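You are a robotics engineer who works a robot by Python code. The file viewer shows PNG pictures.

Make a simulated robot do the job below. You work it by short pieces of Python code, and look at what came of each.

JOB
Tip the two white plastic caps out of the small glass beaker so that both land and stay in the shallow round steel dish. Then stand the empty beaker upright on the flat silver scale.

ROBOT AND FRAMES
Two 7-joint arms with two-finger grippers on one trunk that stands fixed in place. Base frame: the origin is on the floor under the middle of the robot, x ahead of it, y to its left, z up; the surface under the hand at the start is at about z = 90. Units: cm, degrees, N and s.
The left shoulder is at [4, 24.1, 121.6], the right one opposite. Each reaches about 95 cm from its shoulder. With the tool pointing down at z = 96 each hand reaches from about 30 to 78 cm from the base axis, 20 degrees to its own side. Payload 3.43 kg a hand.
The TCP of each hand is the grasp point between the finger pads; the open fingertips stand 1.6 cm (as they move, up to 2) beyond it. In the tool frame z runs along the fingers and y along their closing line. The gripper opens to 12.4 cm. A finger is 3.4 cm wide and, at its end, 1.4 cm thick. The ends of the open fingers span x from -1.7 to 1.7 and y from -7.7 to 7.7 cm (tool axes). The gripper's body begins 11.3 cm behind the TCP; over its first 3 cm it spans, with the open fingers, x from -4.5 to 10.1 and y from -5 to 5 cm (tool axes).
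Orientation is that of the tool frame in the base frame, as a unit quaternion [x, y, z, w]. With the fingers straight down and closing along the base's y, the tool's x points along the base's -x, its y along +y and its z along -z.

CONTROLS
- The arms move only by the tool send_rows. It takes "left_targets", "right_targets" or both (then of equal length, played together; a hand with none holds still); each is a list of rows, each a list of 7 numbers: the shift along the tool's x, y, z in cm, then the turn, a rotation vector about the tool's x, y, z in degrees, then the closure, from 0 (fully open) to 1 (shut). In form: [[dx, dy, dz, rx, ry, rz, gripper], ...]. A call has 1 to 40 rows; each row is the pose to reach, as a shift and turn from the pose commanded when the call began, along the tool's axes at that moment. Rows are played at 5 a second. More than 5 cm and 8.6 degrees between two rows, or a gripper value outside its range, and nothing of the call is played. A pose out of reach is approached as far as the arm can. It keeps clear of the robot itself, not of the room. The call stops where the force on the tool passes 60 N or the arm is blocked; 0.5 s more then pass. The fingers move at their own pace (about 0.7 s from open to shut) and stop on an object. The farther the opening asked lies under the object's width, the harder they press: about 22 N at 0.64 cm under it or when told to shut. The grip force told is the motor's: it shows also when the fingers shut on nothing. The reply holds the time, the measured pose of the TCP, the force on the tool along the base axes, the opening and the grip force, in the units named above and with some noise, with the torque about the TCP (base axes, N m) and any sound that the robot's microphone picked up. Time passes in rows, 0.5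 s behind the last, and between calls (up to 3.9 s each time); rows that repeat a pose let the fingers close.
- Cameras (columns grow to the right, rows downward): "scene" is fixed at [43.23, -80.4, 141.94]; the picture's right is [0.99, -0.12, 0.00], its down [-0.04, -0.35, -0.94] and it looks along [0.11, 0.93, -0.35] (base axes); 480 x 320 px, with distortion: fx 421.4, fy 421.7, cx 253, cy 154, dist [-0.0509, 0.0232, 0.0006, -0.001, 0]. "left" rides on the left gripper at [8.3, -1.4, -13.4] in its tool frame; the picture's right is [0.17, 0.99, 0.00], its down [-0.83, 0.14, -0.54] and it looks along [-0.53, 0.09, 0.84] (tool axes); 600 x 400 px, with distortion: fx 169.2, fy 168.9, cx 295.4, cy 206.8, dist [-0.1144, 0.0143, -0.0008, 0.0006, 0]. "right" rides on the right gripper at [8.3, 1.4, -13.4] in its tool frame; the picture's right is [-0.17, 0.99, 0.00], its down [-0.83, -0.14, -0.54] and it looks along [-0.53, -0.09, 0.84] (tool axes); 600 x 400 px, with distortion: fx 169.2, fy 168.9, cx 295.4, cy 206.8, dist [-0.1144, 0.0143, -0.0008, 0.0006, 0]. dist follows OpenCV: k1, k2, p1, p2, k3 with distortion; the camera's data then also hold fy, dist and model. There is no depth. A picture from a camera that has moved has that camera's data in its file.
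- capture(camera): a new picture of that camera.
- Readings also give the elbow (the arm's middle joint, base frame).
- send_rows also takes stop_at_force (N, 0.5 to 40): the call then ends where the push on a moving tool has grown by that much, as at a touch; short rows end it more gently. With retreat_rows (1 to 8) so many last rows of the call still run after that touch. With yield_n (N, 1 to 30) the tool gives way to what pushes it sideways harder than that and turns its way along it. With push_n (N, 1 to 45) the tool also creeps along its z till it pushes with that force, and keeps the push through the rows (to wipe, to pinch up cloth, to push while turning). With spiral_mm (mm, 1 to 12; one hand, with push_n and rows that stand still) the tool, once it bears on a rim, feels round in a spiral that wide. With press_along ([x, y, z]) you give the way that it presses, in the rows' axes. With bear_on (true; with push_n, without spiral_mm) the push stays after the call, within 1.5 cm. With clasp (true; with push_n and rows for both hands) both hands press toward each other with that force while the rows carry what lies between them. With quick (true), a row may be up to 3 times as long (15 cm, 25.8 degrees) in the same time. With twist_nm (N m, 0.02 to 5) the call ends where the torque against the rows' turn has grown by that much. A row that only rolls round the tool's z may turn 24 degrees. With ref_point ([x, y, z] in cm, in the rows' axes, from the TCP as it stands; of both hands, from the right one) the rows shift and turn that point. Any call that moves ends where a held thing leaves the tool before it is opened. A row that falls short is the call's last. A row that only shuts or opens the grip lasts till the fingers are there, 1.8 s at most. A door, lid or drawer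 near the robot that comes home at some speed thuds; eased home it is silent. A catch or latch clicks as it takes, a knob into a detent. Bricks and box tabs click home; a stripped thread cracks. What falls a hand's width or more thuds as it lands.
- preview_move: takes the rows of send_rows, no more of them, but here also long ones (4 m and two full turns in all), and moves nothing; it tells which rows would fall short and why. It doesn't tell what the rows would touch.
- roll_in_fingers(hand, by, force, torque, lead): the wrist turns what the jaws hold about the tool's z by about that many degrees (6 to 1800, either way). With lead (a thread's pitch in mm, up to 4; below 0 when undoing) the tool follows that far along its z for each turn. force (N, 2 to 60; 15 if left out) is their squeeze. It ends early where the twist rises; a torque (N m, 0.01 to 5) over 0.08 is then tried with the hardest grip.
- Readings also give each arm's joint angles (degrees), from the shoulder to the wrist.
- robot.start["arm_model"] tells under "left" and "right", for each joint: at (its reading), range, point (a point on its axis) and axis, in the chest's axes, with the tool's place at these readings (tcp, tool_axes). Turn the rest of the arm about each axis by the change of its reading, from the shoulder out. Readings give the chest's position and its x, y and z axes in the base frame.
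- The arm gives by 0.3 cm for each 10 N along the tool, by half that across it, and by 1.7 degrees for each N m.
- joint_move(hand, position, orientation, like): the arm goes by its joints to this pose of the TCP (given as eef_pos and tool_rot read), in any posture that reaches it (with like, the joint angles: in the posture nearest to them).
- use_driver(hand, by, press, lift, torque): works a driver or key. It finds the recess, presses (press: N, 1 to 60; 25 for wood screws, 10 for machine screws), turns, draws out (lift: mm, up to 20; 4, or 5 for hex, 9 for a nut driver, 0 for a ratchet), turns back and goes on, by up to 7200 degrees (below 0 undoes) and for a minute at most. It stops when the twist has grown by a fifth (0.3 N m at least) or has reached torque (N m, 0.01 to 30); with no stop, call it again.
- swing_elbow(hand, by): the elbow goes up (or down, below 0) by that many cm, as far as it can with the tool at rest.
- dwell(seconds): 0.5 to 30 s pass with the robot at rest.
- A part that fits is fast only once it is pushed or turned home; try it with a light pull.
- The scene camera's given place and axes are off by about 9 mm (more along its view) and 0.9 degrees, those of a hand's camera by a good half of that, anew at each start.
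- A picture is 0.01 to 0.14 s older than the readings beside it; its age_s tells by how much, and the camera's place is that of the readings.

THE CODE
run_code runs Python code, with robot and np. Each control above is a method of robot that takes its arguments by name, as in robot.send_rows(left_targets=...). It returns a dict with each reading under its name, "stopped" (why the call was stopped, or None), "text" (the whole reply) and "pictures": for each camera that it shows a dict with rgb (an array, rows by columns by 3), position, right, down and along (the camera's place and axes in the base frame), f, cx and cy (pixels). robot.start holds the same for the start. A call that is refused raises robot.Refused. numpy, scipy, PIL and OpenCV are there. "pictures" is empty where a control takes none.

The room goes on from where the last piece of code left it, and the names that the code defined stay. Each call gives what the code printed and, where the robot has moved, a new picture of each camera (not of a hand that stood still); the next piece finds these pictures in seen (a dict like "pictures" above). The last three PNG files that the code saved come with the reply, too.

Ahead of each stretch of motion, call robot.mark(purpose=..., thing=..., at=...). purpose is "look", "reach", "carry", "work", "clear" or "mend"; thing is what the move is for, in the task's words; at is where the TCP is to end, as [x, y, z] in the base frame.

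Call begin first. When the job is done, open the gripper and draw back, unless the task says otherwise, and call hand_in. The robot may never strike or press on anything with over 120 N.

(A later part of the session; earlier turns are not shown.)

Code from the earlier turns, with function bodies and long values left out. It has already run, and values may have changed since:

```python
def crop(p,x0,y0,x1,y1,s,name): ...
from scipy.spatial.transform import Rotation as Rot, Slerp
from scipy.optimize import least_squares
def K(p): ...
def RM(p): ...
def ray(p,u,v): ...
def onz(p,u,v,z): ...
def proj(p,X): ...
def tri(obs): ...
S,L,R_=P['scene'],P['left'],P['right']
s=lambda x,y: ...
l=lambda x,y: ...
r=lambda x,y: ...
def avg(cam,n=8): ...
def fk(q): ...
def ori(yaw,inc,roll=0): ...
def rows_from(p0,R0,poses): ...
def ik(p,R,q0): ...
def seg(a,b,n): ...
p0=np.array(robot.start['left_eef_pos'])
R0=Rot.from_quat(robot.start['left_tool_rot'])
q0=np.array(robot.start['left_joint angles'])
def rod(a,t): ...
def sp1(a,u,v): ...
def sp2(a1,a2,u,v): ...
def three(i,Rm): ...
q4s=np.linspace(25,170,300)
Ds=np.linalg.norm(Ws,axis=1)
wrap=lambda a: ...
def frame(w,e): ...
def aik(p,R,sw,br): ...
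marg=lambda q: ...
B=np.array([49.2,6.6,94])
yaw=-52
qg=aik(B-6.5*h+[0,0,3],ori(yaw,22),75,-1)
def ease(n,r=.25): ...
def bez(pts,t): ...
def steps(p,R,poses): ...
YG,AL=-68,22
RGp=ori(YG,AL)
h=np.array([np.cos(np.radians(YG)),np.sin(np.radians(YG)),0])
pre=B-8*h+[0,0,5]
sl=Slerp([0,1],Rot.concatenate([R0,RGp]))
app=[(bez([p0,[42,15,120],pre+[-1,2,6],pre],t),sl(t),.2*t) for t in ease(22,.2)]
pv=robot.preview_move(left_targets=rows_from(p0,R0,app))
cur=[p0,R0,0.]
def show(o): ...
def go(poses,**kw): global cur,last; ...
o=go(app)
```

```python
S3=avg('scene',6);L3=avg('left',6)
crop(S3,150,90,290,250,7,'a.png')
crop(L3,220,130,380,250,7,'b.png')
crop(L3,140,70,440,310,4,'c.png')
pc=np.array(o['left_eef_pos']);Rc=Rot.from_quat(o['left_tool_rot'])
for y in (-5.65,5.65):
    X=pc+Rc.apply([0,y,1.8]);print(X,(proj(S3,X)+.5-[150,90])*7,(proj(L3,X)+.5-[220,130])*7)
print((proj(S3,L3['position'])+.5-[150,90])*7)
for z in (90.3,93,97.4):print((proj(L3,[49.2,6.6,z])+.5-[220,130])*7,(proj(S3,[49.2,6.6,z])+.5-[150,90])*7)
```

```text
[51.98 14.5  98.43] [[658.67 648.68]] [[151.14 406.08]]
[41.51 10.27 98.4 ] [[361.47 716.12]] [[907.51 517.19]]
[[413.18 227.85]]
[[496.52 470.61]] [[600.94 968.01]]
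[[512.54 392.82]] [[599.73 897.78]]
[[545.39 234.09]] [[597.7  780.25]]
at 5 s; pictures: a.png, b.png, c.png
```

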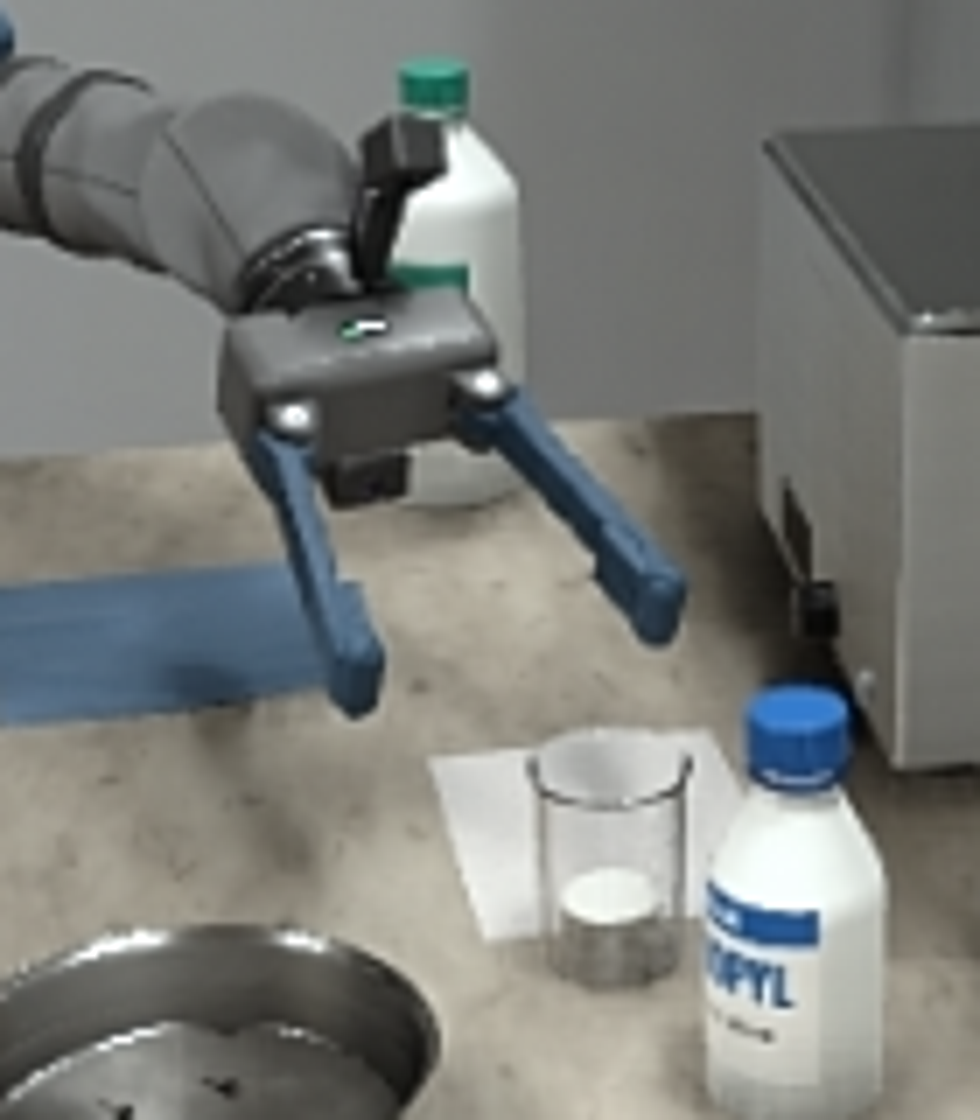

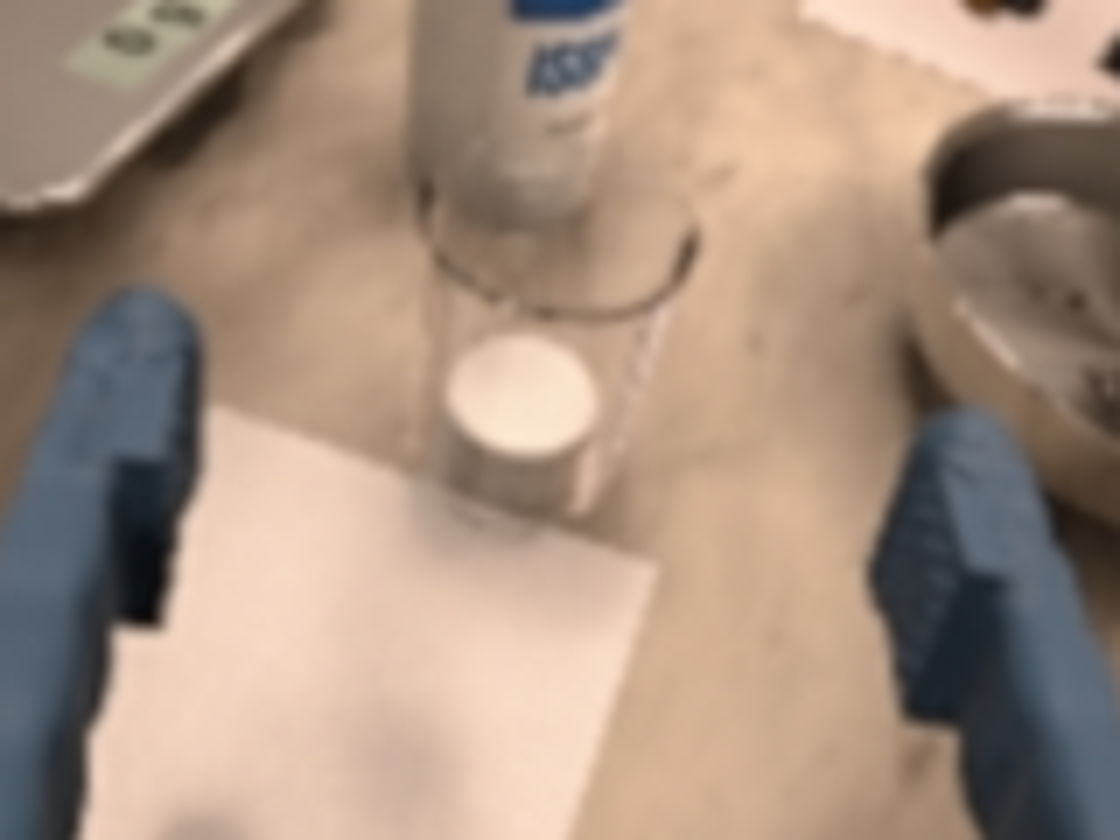

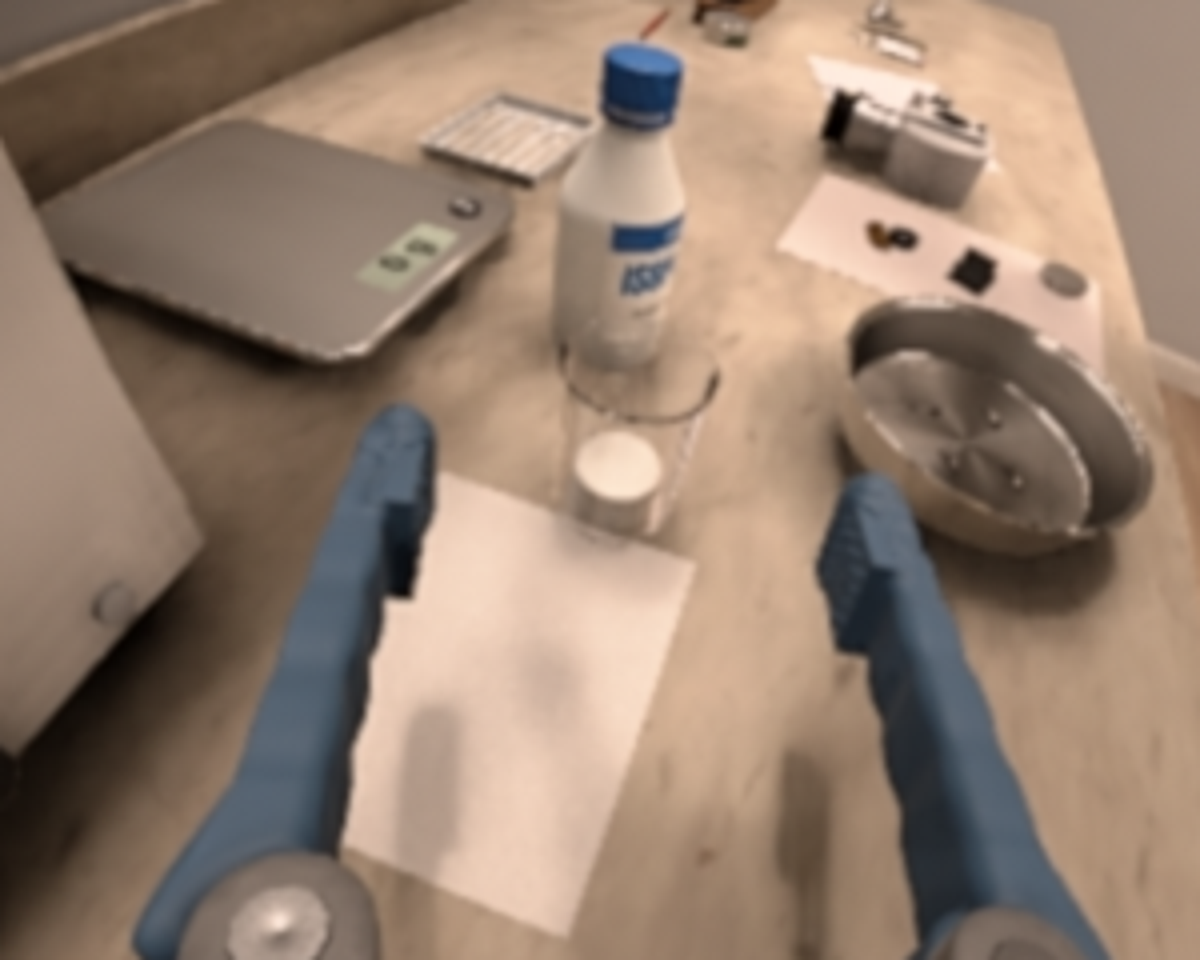

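```python
s3=lambda x,y:(S3,150+x/7-.5,90+y/7-.5)
lb=lambda x,y:(L3,220+x/7-.5,130+y/7-.5)
lc=lambda x,y:(L3,140+x/4-.5,70+y/4-.5)
for p_,n_ in ((S,0),(S3,0),(L,1),(L3,1),(R_,2)): p_['id']=n_
OB={
'pA':[s3(486,941),l(489,454),r(489,388),lb(657,566)],
'pB':[s3(429,757),l(745,461),r(751,321),lc(568,938)],
'pC':[s3(708,730),l(731,634),r(745,503)],
'bcap':[s3(797,707),r(354,708),lc(643,60)],
'knob':[s3(812,606),l(773,735),r(817,591),(L3,127,263.5)],
'cap':[s3(609,896),l(452,550),lb(522,394)],
'rim':[s3(610,766),lb(560,228)],
'disp':[s(755,287),l(324,736),r(347,719),lc(408,257)],
'btn':[s(786,336),r(257,736),lc(464,207)],
'pk1':[s(519,531),l(41,467),r(25,532),lc(777,246)],
'pk2':[s(22,567),lc(1100,285),(L,188.5,106.5),(R_,267,129.5)],
}
names=list(OB);flat=['pA','pB','pC','pk1','pk2']
FIX=[(s3(661,622),pc+Rc.apply([0,-5.6,1.7]),1.5),(s3(358,692),pc+Rc.apply([0,5.6,1.7]),1.5)]
def adj(p,c):
    c=c[6*p['id']:6*p['id']+6];M=RM(p);q=dict(p);M2=M@Rot.from_rotvec(np.radians(c[3:])).as_matrix()
    q['position']=p['position']+M@c[:3];q['right'],q['down'],q['along']=M2.T;return q
sig=np.r_[[.6,.6,1.0,.6,.6,.6],[.35,.35,.5,.35,.35,.35]*2]
def solve():
    global CC,XP,ZT
    names=list(OB)
    def f(x):
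        c=x[:18];zt=x[18];X=x[19:].reshape(-1,3);res=[c/sig,[(zt-90)/.6]]
        for n,Xi in zip(names,X):
            for p,u,v in OB[n]: res.append((proj(adj(p,c),Xi)[0]-[u,v])/.6)
            if n in flat: res.append([(Xi[2]-zt)/.05])
        for (p,u,v),Xi,sg in FIX: res.append((proj(adj(p,c),Xi)[0]-[u,v])/sg)
        return np.concatenate(res)
    so=least_squares(f,np.r_[np.zeros(18),90,np.concatenate([tri(OB[n])[0] for n in names])],loss='soft_l1')
    CC=so.x[:18];ZT=so.x[18];XP=dict(zip(names,so.x[19:].reshape(-1,3)))
    print(CC.reshape(3,6),ZT,np.abs(so.fun).max(),np.sqrt(np.mean(so.fun**2)))
    for n in names:print(n,XP[n])
solve()
A=lambda t:(adj(t[0],CC),t[1],t[2])
def fitcirc(obs,x0):
    obs=[A(t) for t in obs]
    so=least_squares(lambda x:[np.linalg.norm(onz(*t,x[2])[:2]-x[:2])-x[3] for t in obs],x0);return so.x,np.abs(so.fun).max()
print('dish rim',fitcirc([s(76,345),s(372,310),s(230,250),s(200,411),s(130,402),s(320,378),s(130,282),s(320,262),lc(848,345),lc(920,299),lc(1150,470),lc(1090,534),lc(1050,345),lc(1120,410),r(70,275),r(412,240),r(240,94),r(240,424)],[35.7,-5,94,7.5]))
print('dish floor',fitcirc([s(108,370),s(230,306),s(345,342),s(150,327),lc(905,352),lc(1010,385),lc(1087,490),lc(1060,440),r(97,262),r(372,240),r(235,112),r(235,381)],[35.7,-5,91,6]))
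print('beaker rim',fitcirc([s3(529,768),s3(692,762),s3(610,804),s3(605,729),lb(422,200),lb(696,240),lb(590,317),lb(470,288),lb(660,298)],[49,6.6,97,2.7]))
for q in [(685,220),(762,380),(1143,330),(1015,188)]: print('scale',onz(*A(s(*q)),XP['disp'][2]))
print('box',onz(*A(s3(897,768)),ZT+1),tri([A(s3(897,768)),A(lc(203,542))]))
```

```text
[[ 0.12  1.41  0.99  0.21 -0.25 -0.08]
 [-0.28  0.41  0.03 -0.04 -0.15  0.14]
 [ 0.57 -0.32 -0.69  0.24  0.33 -0.04]] 90.09900477902306 42.07603279009779 4.179834545562657
pA [45.05  7.6  90.09]
pB [43.31 21.44 90.11]
pC [54.28 22.97 90.09]
bcap [ 54.28  -2.44 102.95]
knob [58.93 26.46 93.55]
cap [49.3   6.42 92.15]
rim [49.25  6.47 96.9 ]
disp [64.58 -0.8  91.72]
btn [64.91 -6.24 91.94]
pk1 [ 49.62 -17.74  90.09]
pk2 [ 27.77 -17.95  90.11]
dish rim (array([35.99, -5.04, 93.99,  7.43]), np.float64(0.4111941104918424))
dish floor (array([36.06, -5.11, 91.3 ,  6.35]), np.float64(0.3301533650244357))
beaker rim (array([49.34,  6.34, 97.  ,  2.67]), np.float64(0.08508158187970105))
scale [62.22  7.17 91.72]
scale [62.84 -9.65 91.72]
scale [84.06 -7.57 91.72]
scale [83.34  8.79 91.72]
box [60.67 16.71 91.1 ] (array([60.61, 16.72, 91.04]), array([0.08, 0.08]))
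at 5 s; pictures: none, as the robot has not moved
```

```python
del OB['pk2'];solve()
B=np.array([49.3,6.45,93.5])
G=0.64
path=[(bez([cur[0],B-3.5*h+[0,0,1],B],t),RGp,.2+.08*t) for t in ease(8,.3)]
path+=[(B,RGp,.42),(B,RGp,.54),(B,RGp,G),(B,RGp,G)]
o=go(path)
```

```text
[[ 0.03  0.64  0.17 -0.19 -0.14  0.21]
 [-0.21  0.31  0.13 -0.07 -0.28  0.08]
 [ 0.44 -0.27 -0.55  0.23  0.37 -0.12]] 90.04969606599573 3.255071305617084 0.5969392798899221
pA [45.07  7.5  90.05]
pB [43.32 21.31 90.06]
pC [54.31 22.86 90.04]
bcap [ 54.31  -2.47 102.95]
knob [59.03 26.38 93.43]
cap [49.32  6.34 92.15]
rim [49.26  6.43 96.93]
disp [64.67 -0.91 91.63]
btn [65.01 -6.36 91.87]
pk1 [ 49.61 -17.81  90.05]
stopped None
time: 8.9
left_eef_pos: [49.36, 6.41, 93.52]
left_tool_rot: [0.688, -0.462, 0.466, 0.311]
left_wrist_force: [-0.4, -0.2, -0.3]
left_mean force: [0.16, 0.07, 0.12]
left_wrist_torque: [0.01, -0.01, -0.01]
left_gripper_width: 4.71
left_grip_force: 7.3
left_joint angles: [31.9, 53.4, -51.4, 117.8, -100.8, 34.0, -42.2]
left_elbow: [18.05, 52.29, 102.54]
left joints allow a turn about the tool's z of: [130.0, -270.0]
err [ 0.06 -0.04  0.02] [-0.05 -0.19  0.34]
at 9 s; pictures: scene, left
```

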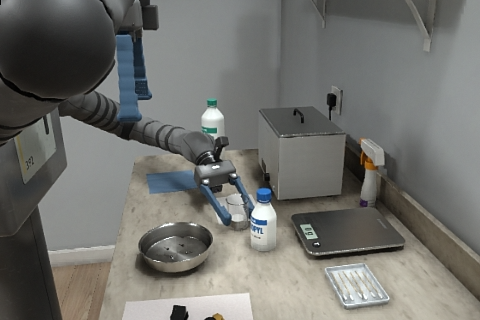

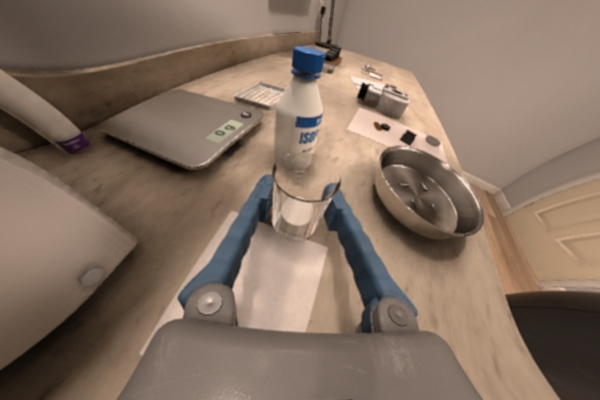

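```python
S4=avg('scene',4);L4=avg('left',4);S4['id']=0;L4['id']=1
crop(S4,170,130,290,250,7,'a.png');crop(L4,240,140,370,260,7,'b.png')
ax_t=RGp.inv().apply([0,0,1.])
ang=np.linspace(0,2*np.pi,36,endpoint=False)
ring=lambda r_,z:np.c_[r_*np.cos(ang),r_*np.sin(ang),np.full(36,z)]
BK=RGp.inv().apply(np.vstack([ring(2.5,z) for z in np.linspace(-3.45,3,7)]+[ring(2.72,3.5)]));RIM=BK[-36:]
def boxp(x,y,z,n=5): return np.array([[a,b,c] for a in np.linspace(*x,n) for b in np.linspace(*y,n) for c in np.linspace(*z,n)])
FG=np.array([[x,sg*(np.interp(z,[-11.3,-8,-2,2],[5,4.4,3.8,4.0])-t),z] for x in(-1.7,0,1.7) for sg in(1,-1) for t in(0,1.3) for z in np.linspace(-11.3,2,20)])
BODY=np.vstack([boxp((-2.8,2.8),(-5,5),(-17,-11.3)),boxp((-4.5,0),(-2,2),(-17,-11.3)),np.c_[5.5*np.cos(ang),5.5*np.sin(ang),np.full(36,-24.5)],np.c_[4.5*np.cos(ang),4.5*np.sin(ang),np.full(36,-20)]])
CAM=boxp((6.5,11),(-3.3,.5),(-17,-12))
def clear(p,R):
    out={}
    for n,c in (('bk',BK),('fg',FG),('body',BODY),('cam',CAM)):
        X=p+R.apply(c);r_=np.linalg.norm(X[:,:2]-D,axis=1)
        prof=np.c_[np.linspace(6.2,7.6,8),np.linspace(90.3,94.1,8)]
        dd=np.min(np.hypot(r_[:,None]-prof[:,0],X[:,2:3]-prof[:,1]))
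        rb=np.linalg.norm(X[:,:2]-[54.3,-2.5],axis=1);db=np.min(np.hypot(np.maximum(rb-2.8,0),np.maximum(X[:,2]-103,0)))
        dx=np.min(np.linalg.norm(np.maximum(0,np.maximum([59.5,16.3,90]-X,X-[80,43,109])),axis=1))
        out[n]=np.array([dd,X[:,2].min()-90.05,db,dx])
    return out
D=np.array([36,-5.05])
def pourpose(phi):
    R=ori(np.interp(phi,[0,90,150],[-68,-72,-70]),np.interp(phi,[0,70,120,150],[22,19,13,9]),phi)
    a=R.apply(ax_t);u=np.array([np.cos(np.radians(-168)),np.sin(np.radians(-168))])
    dn=np.array([0,0,-1.])+a*a[2];dn/=np.linalg.norm(dn)
    lip=3.5*a+2.7*dn
    tgt=np.r_[D-u*np.interp(phi,[70,110,150],[2.6,2.4,1.6]),np.interp(phi,[70,90,110,130,150],[98.4,96.0,94.8,94.8,95.4])]
    return tgt-lip,R
for phi in range(70,151,10):
    p,R=pourpose(phi);a=R.apply(ax_t);c=clear(p,R)
    print(phi,'tilt %.0f az %.0f'%(np.degrees(np.arccos(a[2])),np.degrees(np.arctan2(a[1],a[0]))),p,{k:v[:2] for k,v in c.items()})
```

```text
70 tilt 65 az -177 [42.85 -4.3  99.37] {'bk': array([2.05, 5.6 ]), 'fg': array([0.63, 4.57]), 'body': array([6.12, 7.65]), 'cam': array([10.97, 14.89])}
80 tilt 74 az 180 [42.59 -4.53 98.86] {'bk': array([1.83, 5.49]), 'fg': array([0.17, 4.17]), 'body': array([5.17, 7.12]), 'cam': array([ 9.27, 13.09])}
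90 tilt 84 az 177 [42.21 -4.74 98.31] {'bk': array([1.63, 5.41]), 'fg': array([0.3 , 3.86]), 'body': array([4.39, 6.7 ]), 'cam': array([ 7.56, 11.21])}
100 tilt 93 az 174 [41.72 -4.86 98.29] {'bk': array([1.82, 5.33]), 'fg': array([0.61, 3.63]), 'body': array([4.19, 6.03]), 'cam': array([6.37, 9.11])}
110 tilt 102 az 172 [41.15 -4.95 98.19] {'bk': array([2.04, 4.73]), 'fg': array([0.79, 3.44]), 'body': array([4.14, 5.43]), 'cam': array([5.26, 6.98])}
120 tilt 112 az 169 [40.37 -5.04 98.6 ] {'bk': array([2.88, 4.74]), 'fg': array([1.16, 3.89]), 'body': array([4.33, 5.51]), 'cam': array([4.9 , 5.47])}
130 tilt 121 az 165 [39.54 -5.06 98.9 ] {'bk': array([3.72, 4.73]), 'fg': array([1.83, 4.38]), 'body': array([4.55, 5.62]), 'cam': array([4.71, 3.98])}
140 tilt 129 az 160 [38.71 -5.02 99.4 ] {'bk': array([4.69, 5.04]), 'fg': array([2.45, 5.18]), 'body': array([4.95, 6.11]), 'cam': array([4.79, 2.9 ])}
150 tilt 137 az 153 [37.91 -4.89 99.8 ] {'bk': array([4.75, 5.34]), 'fg': array([3.09, 6.01]), 'body': array([5.45, 6.66]), 'cam': array([4.98, 1.97])}
at 9 s; pictures: a.png, b.png
```

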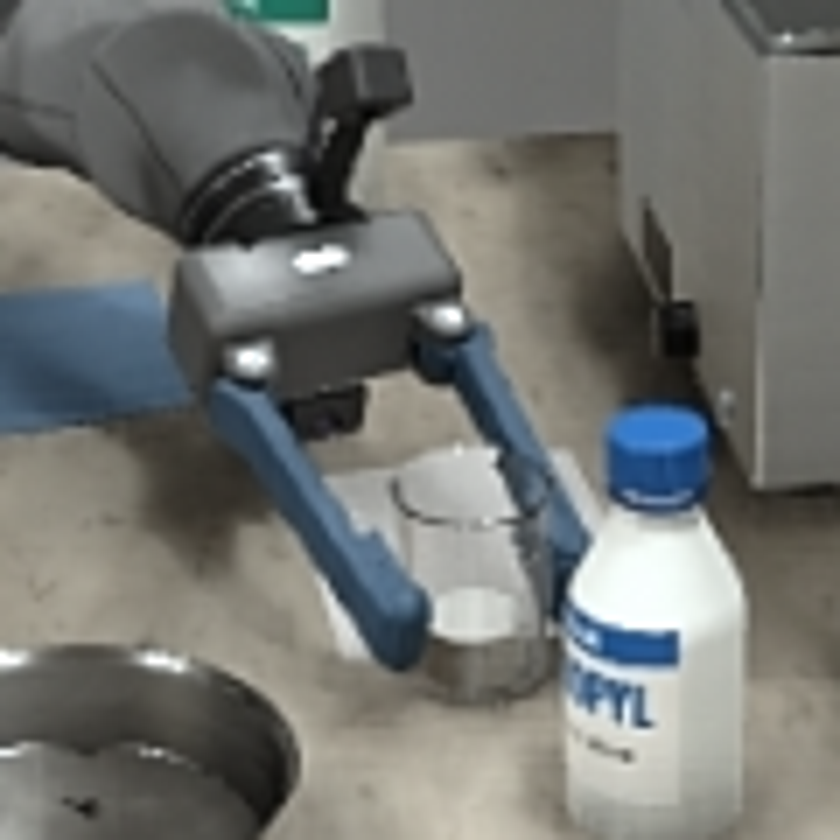

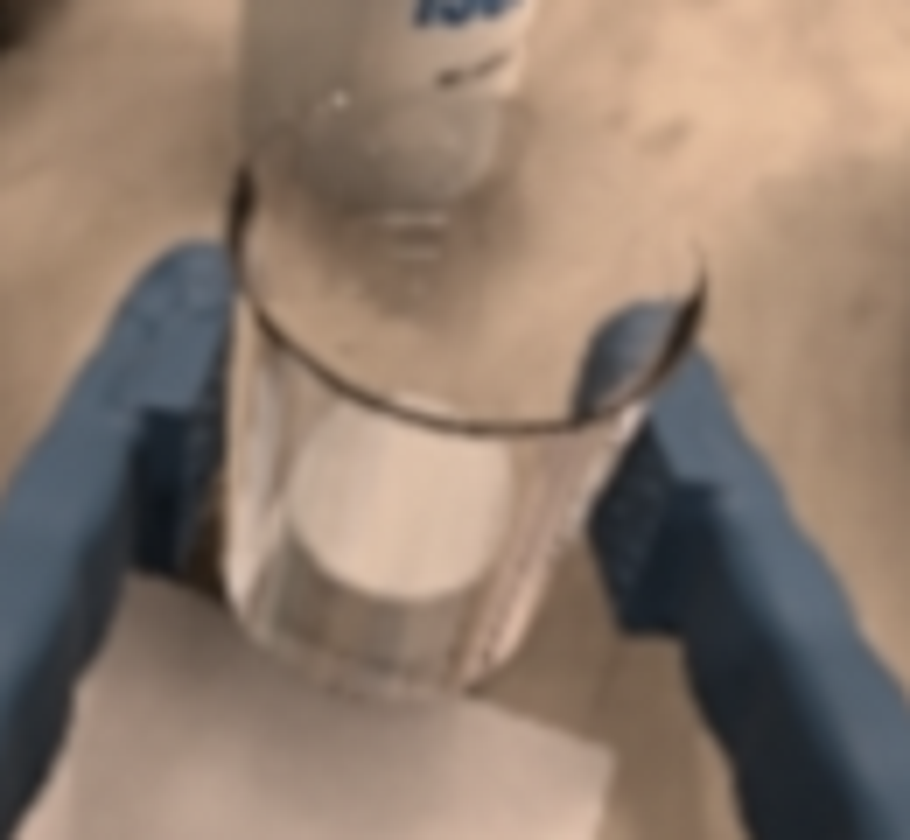

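```python
from scipy.interpolate import PchipInterpolator as PI
def pourpose(phi):
    R=ori(float(PI([0,90,150],[-68,-72,-70])(phi)),float(PI([0,70,120,150],[22,19,13,9])(phi)),phi)
    a=R.apply(ax_t);u=np.array([np.cos(np.radians(172)),np.sin(np.radians(172))])
    dn=np.array([0,0,-1.])+a*a[2];dn/=np.linalg.norm(dn)
    lip=3.5*a+2.7*dn
    tgt=np.r_[D-u*PI([70,110,150],[2.6,2.5,1.8])(phi),PI([70,90,110,130,150],[99.8,97.3,95.6,94.8,95.4])(phi)]
    return tgt-lip,R
G=0.672
p70,R70=pourpose(70);sl=Slerp([0,1],Rot.concatenate([RGp,R70]))
path=[(B,RGp,G),(B,RGp,G)]+[(bez([B,B+[0,0,7],p70+[1,3,1.5],p70],t),sl(float(PI([0,.12,.6,1],[0,0,.5,1])(t))),G) for t in np.clip(ease(17,.25),0,.999999)]
print(steps(cur[0],cur[1],path))
print({k:np.min([clear(p,R)[k] for p,R,g in path],0) for k in('bk','fg','body','cam')})
pour=[(*pourpose(f),G) for f in range(80,151,10)]
print({k:np.min([clear(p,R)[k] for p,R,g in pour],0) for k in('bk','fg','body','cam')})
t_=robot.preview_move(left_targets=rows_from(cur[0],cur[1],path+pour))['text'];print(t_)
if 'every row' in t_:
    robot.mark(purpose='carry',thing='small glass beaker',at=[float(x) for x in p70])
    o=go(path)
    S5=avg('scene',3);L5=avg('left',3);crop(S5,120,140,260,280,6,'a.png');crop(L5,240,140,370,260,7,'b.png')
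```

```text
(np.float64(1.4840580363337883), np.float64(7.685871882555325))
{'bk': array([ 3.25,  0.  ,  2.51, 11.47]), 'fg': array([1.94, 1.12, 1.71, 8.86]), 'body': array([ 6.8 ,  3.51, 10.72,  9.1 ]), 'cam': array([12.26, 13.97, 15.29,  9.99])}
{'bk': array([ 2.7 ,  4.73,  5.1 , 23.5 ]), 'fg': array([ 0.95,  4.16,  6.84, 21.12]), 'body': array([ 3.74,  5.63, 10.63, 17.97]), 'cam': array([ 4.05,  1.97, 18.72, 28.58])}
every row is in reach
stopped None
time: 13.5
left_eef_pos: [42.91, -5.15, 101.0]
left_tool_rot: [-0.27, 0.768, -0.58, -0.01]
left_wrist_force: [-0.4, -0.2, -1.4]
left_wrist_torque: [0.02, -0.01, 0.0]
left_gripper_width: 4.71
left_grip_force: 20.8
left_joint angles: [47.7, 45.4, -66.9, 130.8, -136.0, 35.6, -69.3]
left_elbow: [25.11, 48.42, 103.41]
left joints allow a turn about the tool's z of: [150.0, -310.0]
err [0.03 0.1  0.23] [-0.05  0.34  0.31]
at 13 s; pictures: scene, left, a.png, b.png
```

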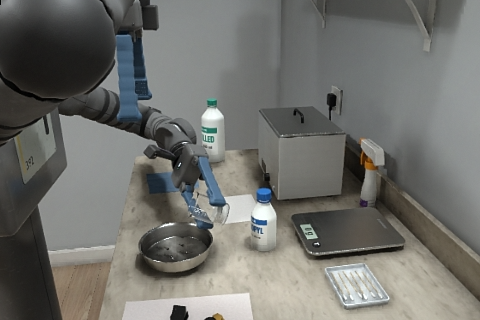

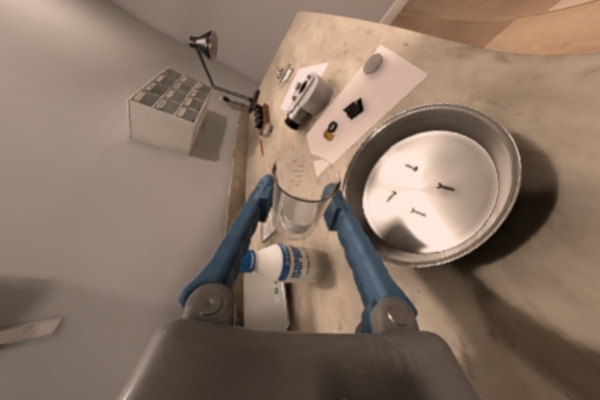

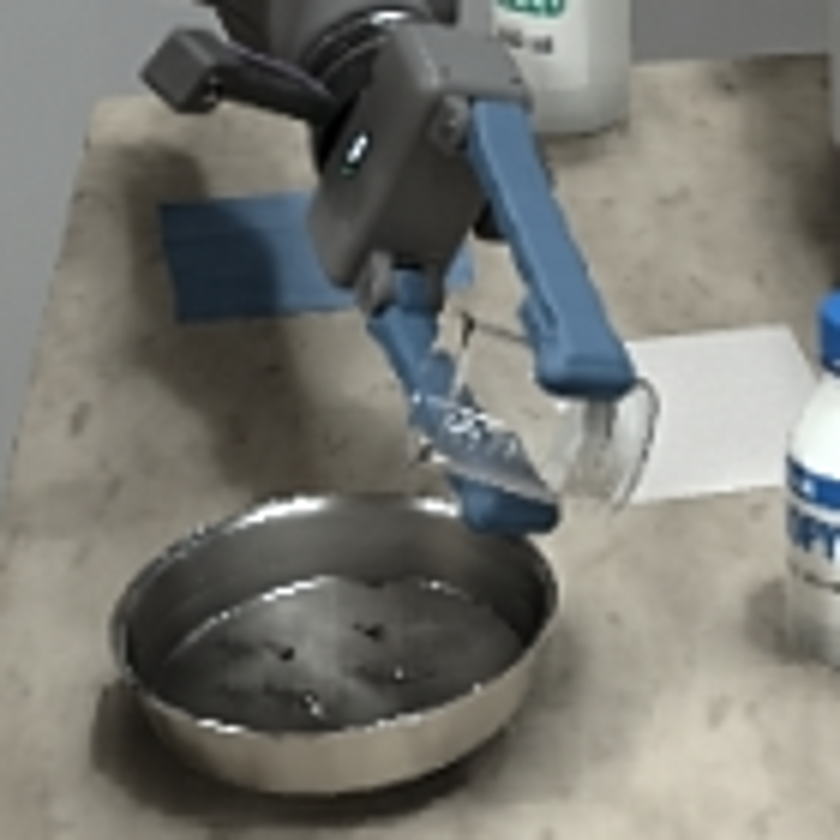

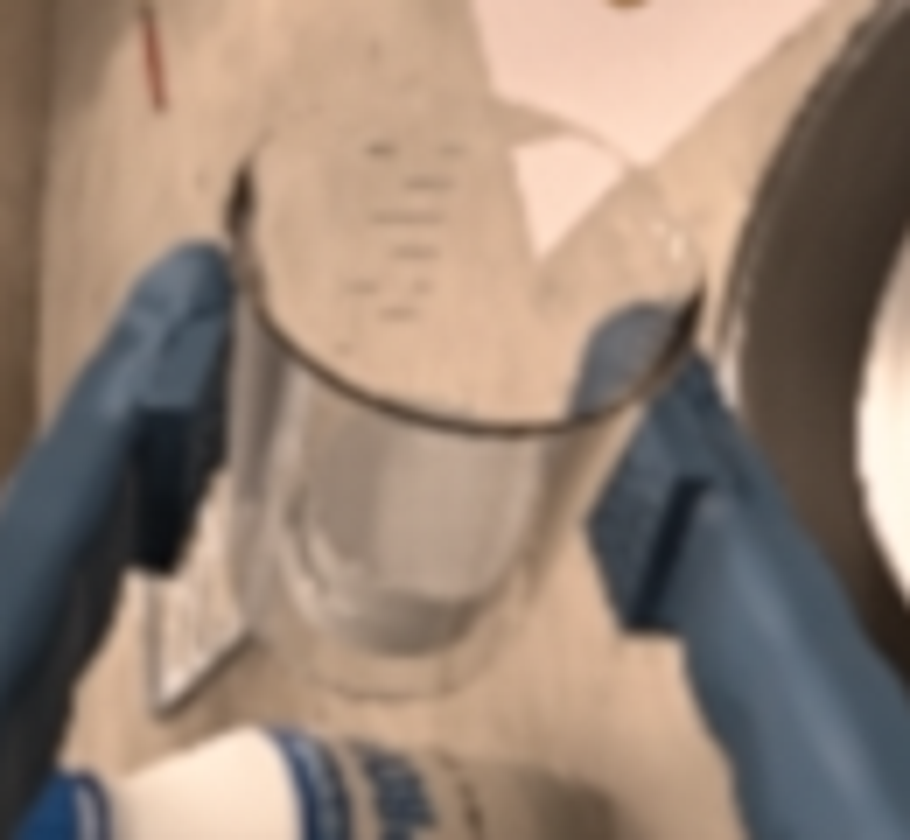

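```python
L5['id']=1
fc=fitcirc([s(76,345),s(372,310),s(230,250),s(200,411),s(130,402),s(320,378),s(130,282),s(320,262),(L5,343,190),(L5,438,103),(L5,520,160),(L5,416,266),(L5,490,236),(L5,372,132)],[35.7,-5,94,7.5]);print(fc)
if np.linalg.norm(fc[0][:2]-D)<.7 and fc[0][2]<94.5:
    phis=[73,78,83,88,93,97,101,104,107,110,113,116,119,122,125,127.5,129,130]
    path=[(*pourpose(f),G) for f in phis]
    robot.mark(purpose='work',thing='two white plastic caps',at=[float(x) for x in path[-1][0]])
    o=go(path)
    S6=avg('scene',3);L6=avg('left',3);crop(S6,120,140,260,280,6,'a.png');crop(L6,240,40,520,260,4,'b.png')
```

```text
(array([35.84, -5.11, 94.09,  7.43]), np.float64(0.3159640727615729))
stopped None
time: 17.3
left_eef_pos: [39.73, -5.9, 98.95]
left_tool_rot: [0.139, 0.763, -0.549, 0.311]
left_wrist_force: [-0.7, 0.1, -0.3]
left_wrist_torque: [-0.03, -0.03, -0.03]
left_gripper_width: 4.71
left_grip_force: 21.3
left_joint angles: [38.7, 46.4, -68.8, 132.9, -150.4, 24.3, -118.7]
left_elbow: [21.9, 48.43, 100.61]
left joints allow a turn about the tool's z of: [70.0, -280.0]
err [-0.09 -0.09  0.05] [-0.02  0.14  0.33]
at 17 s; pictures: scene, left, a.png, b.png
```

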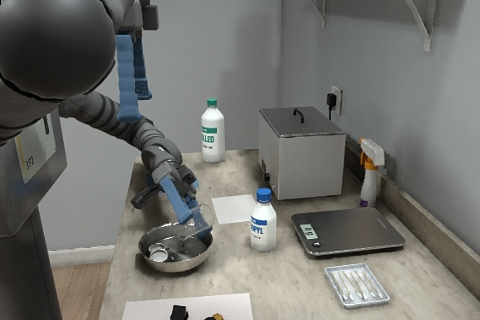

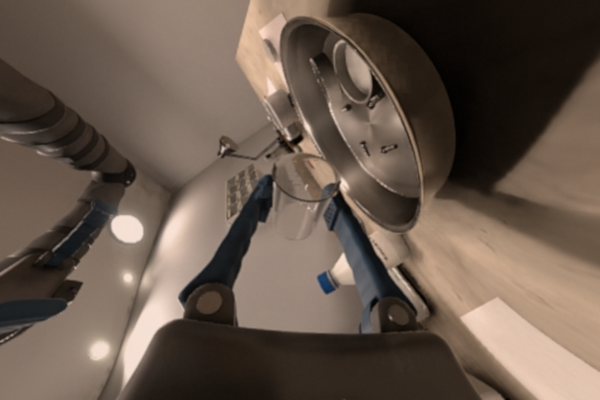

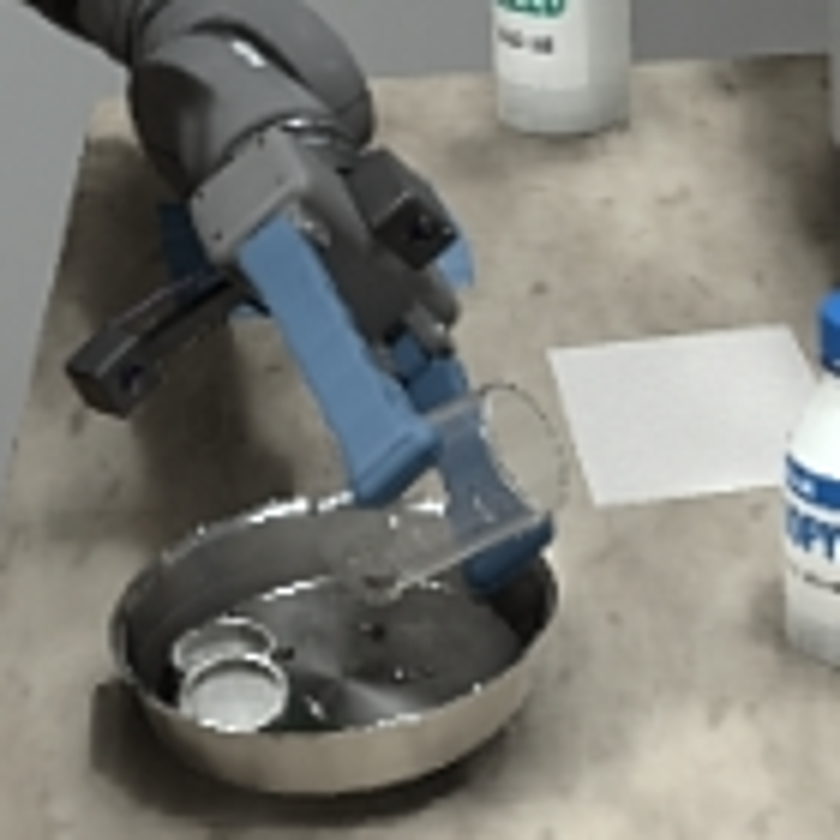

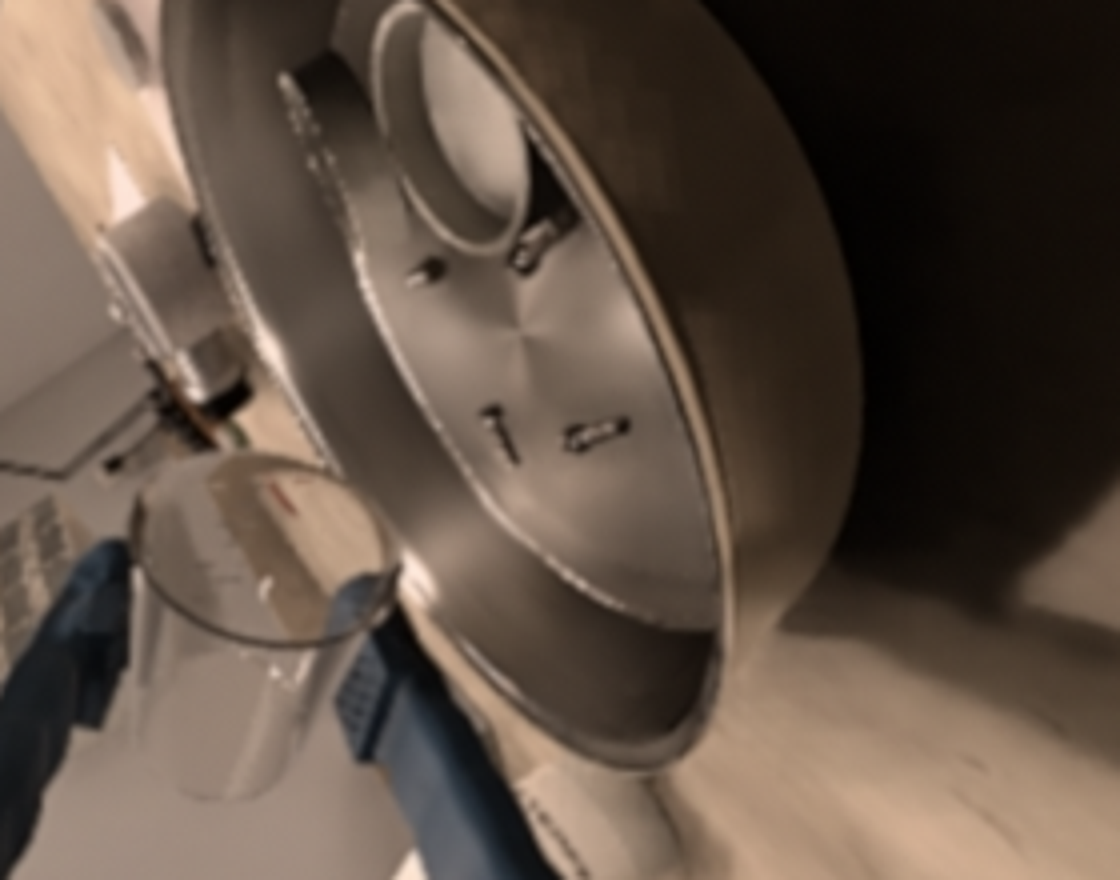

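```python
qc=np.array(o['left_joint angles'])
def swivel(q):
    _,_,pts=fk(q);w=pts[5]-pts[1];F=frame(w,np.array([0,0,-1.]));return np.degrees(sp1(F[:,0],F[:,1],pts[3]-pts[1]))
print(swivel(qc),fk(qc)[0])
PL=np.array([73.5,0.5,95.3])
pu=cur[0]+[1.5,1.5,7];Ru=ori(-72,13,118)
qu=aik(pu,Ru,swivel(qc),1);print(qu)
for tgt,yaw in (([60,7,106],-28),([70,2.5,104],-24)):
  qt=aik(tgt,ori(yaw,22),68,-1);print(qt)
  pp=[]
  for t in np.linspace(0,1,13):
    p,R,pts=fk(qu*(1-t)+qt*t);c=np.min(list(clear(p,R).values()),0)
    print(p,'z',R.as_matrix()[:,2],'tilt %.0f'%np.degrees(np.arccos(R.apply(ax_t)[2])),c,pts[3])
  pp=seg(cur,(pu,Ru,G),3)+[(*fk(qu*(1-t)+qt*t)[:2],G) for t in np.linspace(0,1,31)[1:]]+[(PL,ori(-23,22),G)]
  print(robot.preview_move(left_targets=rows_from(cur[0],cur[1],pp))['text'])
```

```text
67.44588282025677 [39.75 -5.83 98.95]
[  45.6    47.92  -61.27  136.01 -134.21   33.07 -115.66]
[  55.5    44.37  -61.55  126.68   40.04  -69.   -107.57]
[ 41.31  -4.3  105.91] z [ 0.3  -0.93 -0.22] tilt 110 [ 7.32 11.19  6.48 18.76] [ 24.04  49.45 104.05]
[ 39.81  -5.43 109.05] z [ 0.22 -0.97 -0.11] tilt 104 [10.96 14.48  9.28 19.13] [ 24.38  49.32 104.25]
[ 39.35  -5.83 112.6 ] z [ 0.18 -0.98  0.03] tilt 98 [13.05 16.39 11.71 19.16] [ 24.73  49.18 104.45]
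[ 40.05  -5.55 116.14] z [ 0.19 -0.97  0.16] tilt 92 [15.44 16.73 13.55 18.81] [ 25.07  49.04 104.66]
[ 41.87  -4.68 119.22] z [ 0.24 -0.93  0.27] tilt 84 [16.91 17.16 14.54 18.37] [ 25.4   48.9  104.88]
[ 44.61  -3.36 121.46] z [ 0.33 -0.87  0.35] tilt 76 [17.78 17.61 14.7  17.39] [ 25.74  48.76 105.11]
[ 47.99  -1.75 122.56] z [ 0.45 -0.81  0.39] tilt 67 [18.4  17.98 14.57 15.87] [ 26.07  48.62 105.34]
[ 51.6    0.01 122.36] z [ 0.58 -0.73  0.36] tilt 57 [18.89 18.25 14.17 13.96] [ 26.4   48.47 105.58]
[ 55.03   1.76 120.84] z [ 0.7  -0.66  0.29] tilt 47 [19.16 18.44 13.5  11.73] [ 26.73  48.33 105.83]
[ 57.86   3.39 118.14] z [ 0.79 -0.59  0.17] tilt 36 [19.21 18.62 11.47  9.52] [ 27.05  48.19 106.08]
[ 59.77   4.82 114.52] z [ 0.85 -0.53  0.  ] tilt 24 [18.98 18.9   8.97  6.86] [ 27.37  48.04 106.34]
[ 60.51   6.02 110.34] z [ 0.86 -0.48 -0.18] tilt 12 [18.05 16.39  6.63  4.33] [ 27.69  47.9  106.61]
[ 59.99   7.   106.01] z [ 0.82 -0.44 -0.37] tilt 0 [16.7  12.51  4.48  3.85] [ 28.    47.75 106.88]
every row is in reach
[  62.49   31.4   -68.11  104.85   34.71  -63.06 -107.61]
[ 41.31  -4.3  105.91] z [ 0.3  -0.93 -0.22] tilt 110 [ 7.32 11.19  6.48 18.76] [ 24.04  49.45 104.05]
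[ 40.93  -5.78 108.46] z [ 0.23 -0.97 -0.12] tilt 104 [10.08 13.88  8.12 18.29] [ 24.89  48.8  104.11]
[ 41.52  -6.65 111.45] z [ 0.2  -0.98  0.  ] tilt 97 [12.07 15.81  9.58 17.56] [ 25.74  48.13 104.21]
[ 43.2   -6.91 114.47] z [ 0.21 -0.97  0.13] tilt 90 [14.04 15.88 10.25 16.23] [ 26.59  47.44 104.35]
[ 45.89  -6.62 117.12] z [ 0.27 -0.94  0.23] tilt 83 [15.48 16.05 10.33 14.95] [ 27.42  46.74 104.54]
[ 49.43  -5.86 119.04] z [ 0.36 -0.88  0.31] tilt 75 [16.2  16.26  9.73 13.58] [ 28.25  46.03 104.77]
[ 53.54  -4.74 119.96] z [ 0.47 -0.81  0.34] tilt 66 [16.72 16.44  9.18 11.67] [ 29.07  45.31 105.04]
[ 57.84  -3.39 119.69] z [ 0.6  -0.74  0.32] tilt 56 [16.71 16.57  8.64  9.86] [ 29.87  44.57 105.35]
[ 61.96  -1.96 118.22] z [ 0.71 -0.65  0.25] tilt 46 [16.84 16.66  8.02  8.02] [ 30.66  43.82 105.69]
[ 65.5   -0.56 115.65] z [ 0.81 -0.57  0.14] tilt 35 [17.06 16.77  7.21  5.81] [ 31.42  43.06 106.08]
[ 68.15   0.7  112.2 ] z [ 0.87 -0.5  -0.01] tilt 24 [17.31 16.99  6.22  4.11] [ 32.17  42.29 106.51]
[ 69.69   1.73 108.19] z [ 0.88 -0.43 -0.19] tilt 12 [17.65 14.25  5.17  3.38] [ 32.9   41.51 106.97]
[ 69.99   2.5  104.01] z [ 0.85 -0.38 -0.37] tilt 0 [17.99 10.51  4.15  3.35] [ 33.61  40.71 107.46]
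every row is in reach
at 17 s; pictures: scene
```

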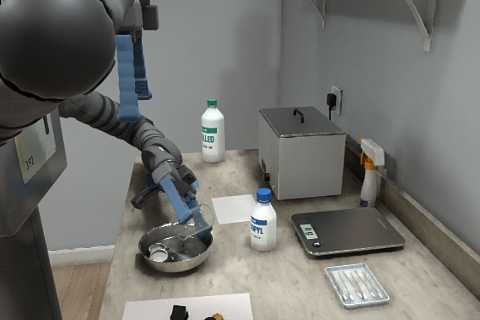

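```python
RP=ori(-23,22);PA=PL+[0,0,3.2]
qt=aik(PA,RP,68,-1);print(qt)
ts=np.linspace(0,1,25);slw=Slerp([0,1],Rot.concatenate([cur[1],RP]))
des=[bez([cur[0],cur[0]+[1,1,13],[55,2,118],PA+[-1,0,12],PA],t) for t in ts]
dR=[slw(float(np.clip(PI([0,.1,.5,.88,1],[0,.02,.5,1,1])(t),0,1))) for t in ts]
def f(x):
    C=[qc,*x.reshape(-1,7),qt];Q=np.array([bez(C,t) for t in ts]);res=[]
    for q,d,R,t in zip(Q,des,dR,ts):
        p,Rq,_=fk(q);w=1+3*(abs(t-.5)>.36)
        res+=[(p-d)*w,w*np.degrees((Rq*R.inv()).as_rotvec())*.15,[(swivel(q)-68)*.5]]
    res.append(np.diff(Q,axis=0).ravel()*.45);res.append(np.diff(Q,2,axis=0).ravel()*.5)
    return np.concatenate(res)
so=least_squares(f,np.array([qc*(1-t)+qt*t for t in np.linspace(0,1,8)[1:-1]]).ravel(),max_nfev=25)
C=[qc,*so.x.reshape(-1,7),qt]
e0=cur[0]-fk(qc)[0];e1=PA-fk(qt)[0]
path=[]
for t in ease(32,.15):
    q=bez(C,t);p,R,pts=fk(q);p=p+e0*(1-t)+e1*t;path.append((p,R,G))
    print(p,'tilt %.0f'%np.degrees(np.arccos(min(1,R.apply(ax_t)[2]))),np.min(list(clear(p,R).values()),0),np.round(q))
path[-1]=(PA,RP,G)
print(steps(cur[0],cur[1],path),clear(PL,RP))
print(robot.preview_move(left_targets=rows_from(cur[0],cur[1],path+[(PL,RP,G),(PL+RP.apply([2,0,-7]),RP,G),(PL+[-12,5,14],RP,G)]))['text'])
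```

```text
[  60.71   25.72  -71.39   93.17   26.11  -54.92 -107.11]
[39.84 -5.79 99.09] tilt 120 [ 1.77  4.21  7.79 20.44] [  39.   46.  -69.  133. -150.   24. -119.]
[39.93 -5.72 99.66] tilt 120 [ 2.25  4.75  7.69 20.28] [  39.   47.  -68.  133. -148.   24. -120.]
[ 40.11  -5.6  100.61] tilt 120 [ 2.73  5.63  7.48 19.98] [  40.   47.  -68.  133. -146.   24. -121.]
[ 40.45  -5.39 101.88] tilt 120 [ 3.65  6.82  7.1  19.5 ] [  41.   47.  -67.  134. -142.   24. -122.]
[ 41.02  -5.08 103.41] tilt 120 [ 4.96  8.26  6.5  18.81] [  42.   48.  -65.  133. -136.   23. -123.]
[ 41.78  -4.73 104.91] tilt 118 [ 6.35  9.74  5.93 18.  ] [  43.   48.  -64.  133. -130.   21. -124.]
[ 42.7   -4.37 106.27] tilt 116 [ 7.71 11.19  5.36 17.16] [  44.   48.  -63.  132. -124.   18. -125.]
[ 43.78  -3.98 107.5 ] tilt 113 [ 9.04 12.18  4.67 16.13] [  44.   49.  -62.  130. -116.   15. -126.]
[ 45.01  -3.57 108.61] tilt 109 [10.17 12.73  4.18 15.01] [  44.   48.  -62.  128. -109.   12. -126.]
[ 46.39  -3.13 109.58] tilt 105 [10.69 12.55  3.95 13.93] [  44.   48.  -61.  127. -101.    8. -126.]
[ 47.89  -2.66 110.39] tilt 100 [11.15 12.14  4.01 12.95] [  44.   48.  -62.  125.  -93.    4. -126.]
[ 49.48  -2.18 111.03] tilt 95 [11.59 11.69  4.19 12.07] [  45.   47.  -62.  123.  -84.   -0. -126.]
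[ 51.14  -1.71 111.49] tilt 89 [12.03 11.28  4.25 11.02] [  45.   47.  -63.  122.  -76.   -4. -126.]
[ 52.83  -1.27 111.78] tilt 83 [12.51 10.92  4.15  9.85] [  45.   46.  -63.  121.  -68.   -9. -125.]
[ 54.56  -0.88 111.91] tilt 77 [12.91 10.69  4.03  8.82] [  46.   45.  -64.  120.  -60.  -13. -125.]
[ 56.3   -0.54 111.9 ] tilt 70 [13.3  10.62  3.89  7.98] [  47.   44.  -65.  119.  -51.  -18. -124.]
[ 58.06  -0.26 111.75] tilt 64 [13.67 10.73  3.78  7.34] [  48.   43.  -66.  118.  -43.  -22. -123.]
[ 59.84  -0.03 111.45] tilt 57 [13.93 10.99  3.7   6.23] [  50.   41.  -67.  117.  -34.  -26. -121.]
[ 61.61   0.16 111.01] tilt 49 [14.03 11.41  3.67  5.28] [  51.   40.  -67.  115.  -26.  -31. -119.]
[ 63.37   0.31 110.43] tilt 42 [14.02 11.97  3.69  4.61] [  53.   39.  -68.  114.  -18.  -35. -117.]
[ 65.06   0.43 109.69] tilt 35 [14.19 12.65  3.68  4.22] [  54.   37.  -68.  112.   -9.  -39. -115.]
[ 66.66   0.52 108.81] tilt 28 [14.51 13.34  3.41  3.95] [  56.   36.  -68.  111.   -2.  -43. -113.]
[ 68.12   0.58 107.8 ] tilt 21 [14.95 13.62  3.18  3.83] [  57.   34.  -68.  108.    6.  -46. -111.]
[ 69.42   0.61 106.67] tilt 16 [15.37 12.62  3.13  3.82] [  59.   32.  -69.  106.   12.  -49. -109.]
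[ 70.55   0.62 105.44] tilt 11 [15.7  11.54  3.18  3.84] [  60.   31.  -69.  104.   18.  -52. -108.]
[ 71.52   0.61 104.12] tilt 7 [15.86 10.34  3.09  3.94] [  61.   29.  -69.  101.   22.  -54. -107.]
[ 72.32   0.59 102.7 ] tilt 4 [15.78  9.02  2.89  4.14] [  61.   28.  -70.   99.   25.  -55. -106.]
[ 72.9    0.56 101.28] tilt 2 [15.44  7.68  2.65  4.36] [  61.   27.  -70.   96.   26.  -56. -106.]
[ 73.24   0.53 100.1 ] tilt 1 [15.    6.55  2.5   4.51] [  61.   26.  -71.   95.   26.  -56. -107.]
[73.41  0.51 99.22] tilt 0 [14.62  5.7   2.48  4.59] [  61.   26.  -71.   94.   26.  -55. -107.]
[73.48  0.5  98.68] tilt 0 [14.37  5.18  2.47  4.6 ] [  61.   26.  -71.   93.   26.  -55. -107.]
[73.5  0.5 98.5] tilt 0 [14.29  5.    2.47  4.6 ] [  61.   26.  -71.   93.   26.  -55. -107.]
(np.float64(1.8562672075163607), np.float64(8.073316810234958)) {'bk': array([27.81,  1.8 , 13.92, 13.09]), 'fg': array([18.67,  2.92,  4.73,  6.85]), 'body': array([12.29,  5.31,  2.47,  4.6 ]), 'cam': array([23.75, 15.77,  8.82,  7.55])}
every row is in reach
at 17 s; pictures: scene
```

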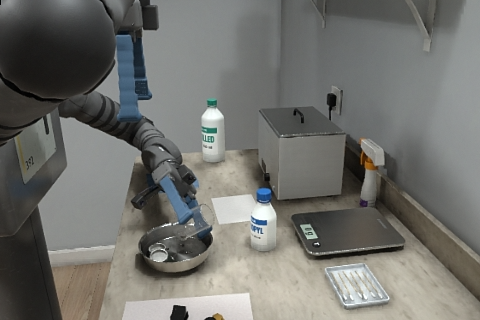

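```python
n=len(path);bump=np.sin(np.pi*np.arange(1,n+1)/n)
path2=[(p+[0,0.3*b,1.3*b],R,g) for (p,R,g),b in zip(path,bump)]
rng=np.random.default_rng(0);ok=[]
for k in range(4):
    d=rng.normal(size=3)*.5*(k<3);w=rng.normal(size=3)*.012*(k<3)
    t_=robot.preview_move(left_targets=rows_from(cur[0],cur[1],[(p+d*b,Rot.from_rotvec(w*b)*R,g) for (p,R,g),b in zip(path2,bump)]+[(PL,RP,G)]))['text'];print(t_);ok.append('every row' in t_)
if all(ok):
    robot.mark(purpose='carry',thing='empty beaker',at=[float(x) for x in PL])
    o=go(path2)
    S7=avg('scene',4);L7=avg('left',4);S7['id']=0;L7['id']=1;crop(S7,120,140,420,290,4,'a.png');crop(L7,240,140,370,260,7,'b.png')
```

```text
left hand would fall short: row 22, 23, 24, 25, 26, 27, 28, 29, 30, 31, 32, 33 (row 22: joint 5 at its end (1 is at the shoulder); short by 1.7 cm and 7.0 degrees; another posture of the arm reaches the last pose)
every row is in reach
left hand would fall short: row 22, 23, 24, 25, 26, 27, 28, 29, 30, 31, 32, 33 (row 22: joint 5 at its end (1 is at the shoulder); short by 1.4 cm and 5.0 degrees; another posture of the arm reaches the last pose)
left hand would fall short: row 22, 23, 24, 25, 26, 27, 28, 29, 30, 31, 32, 33 (row 22: joint 5 at its end (1 is at the shoulder); short by 1.6 cm and 6.0 degrees; another posture of the arm reaches the last pose)
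at 17 s; pictures: scene
```

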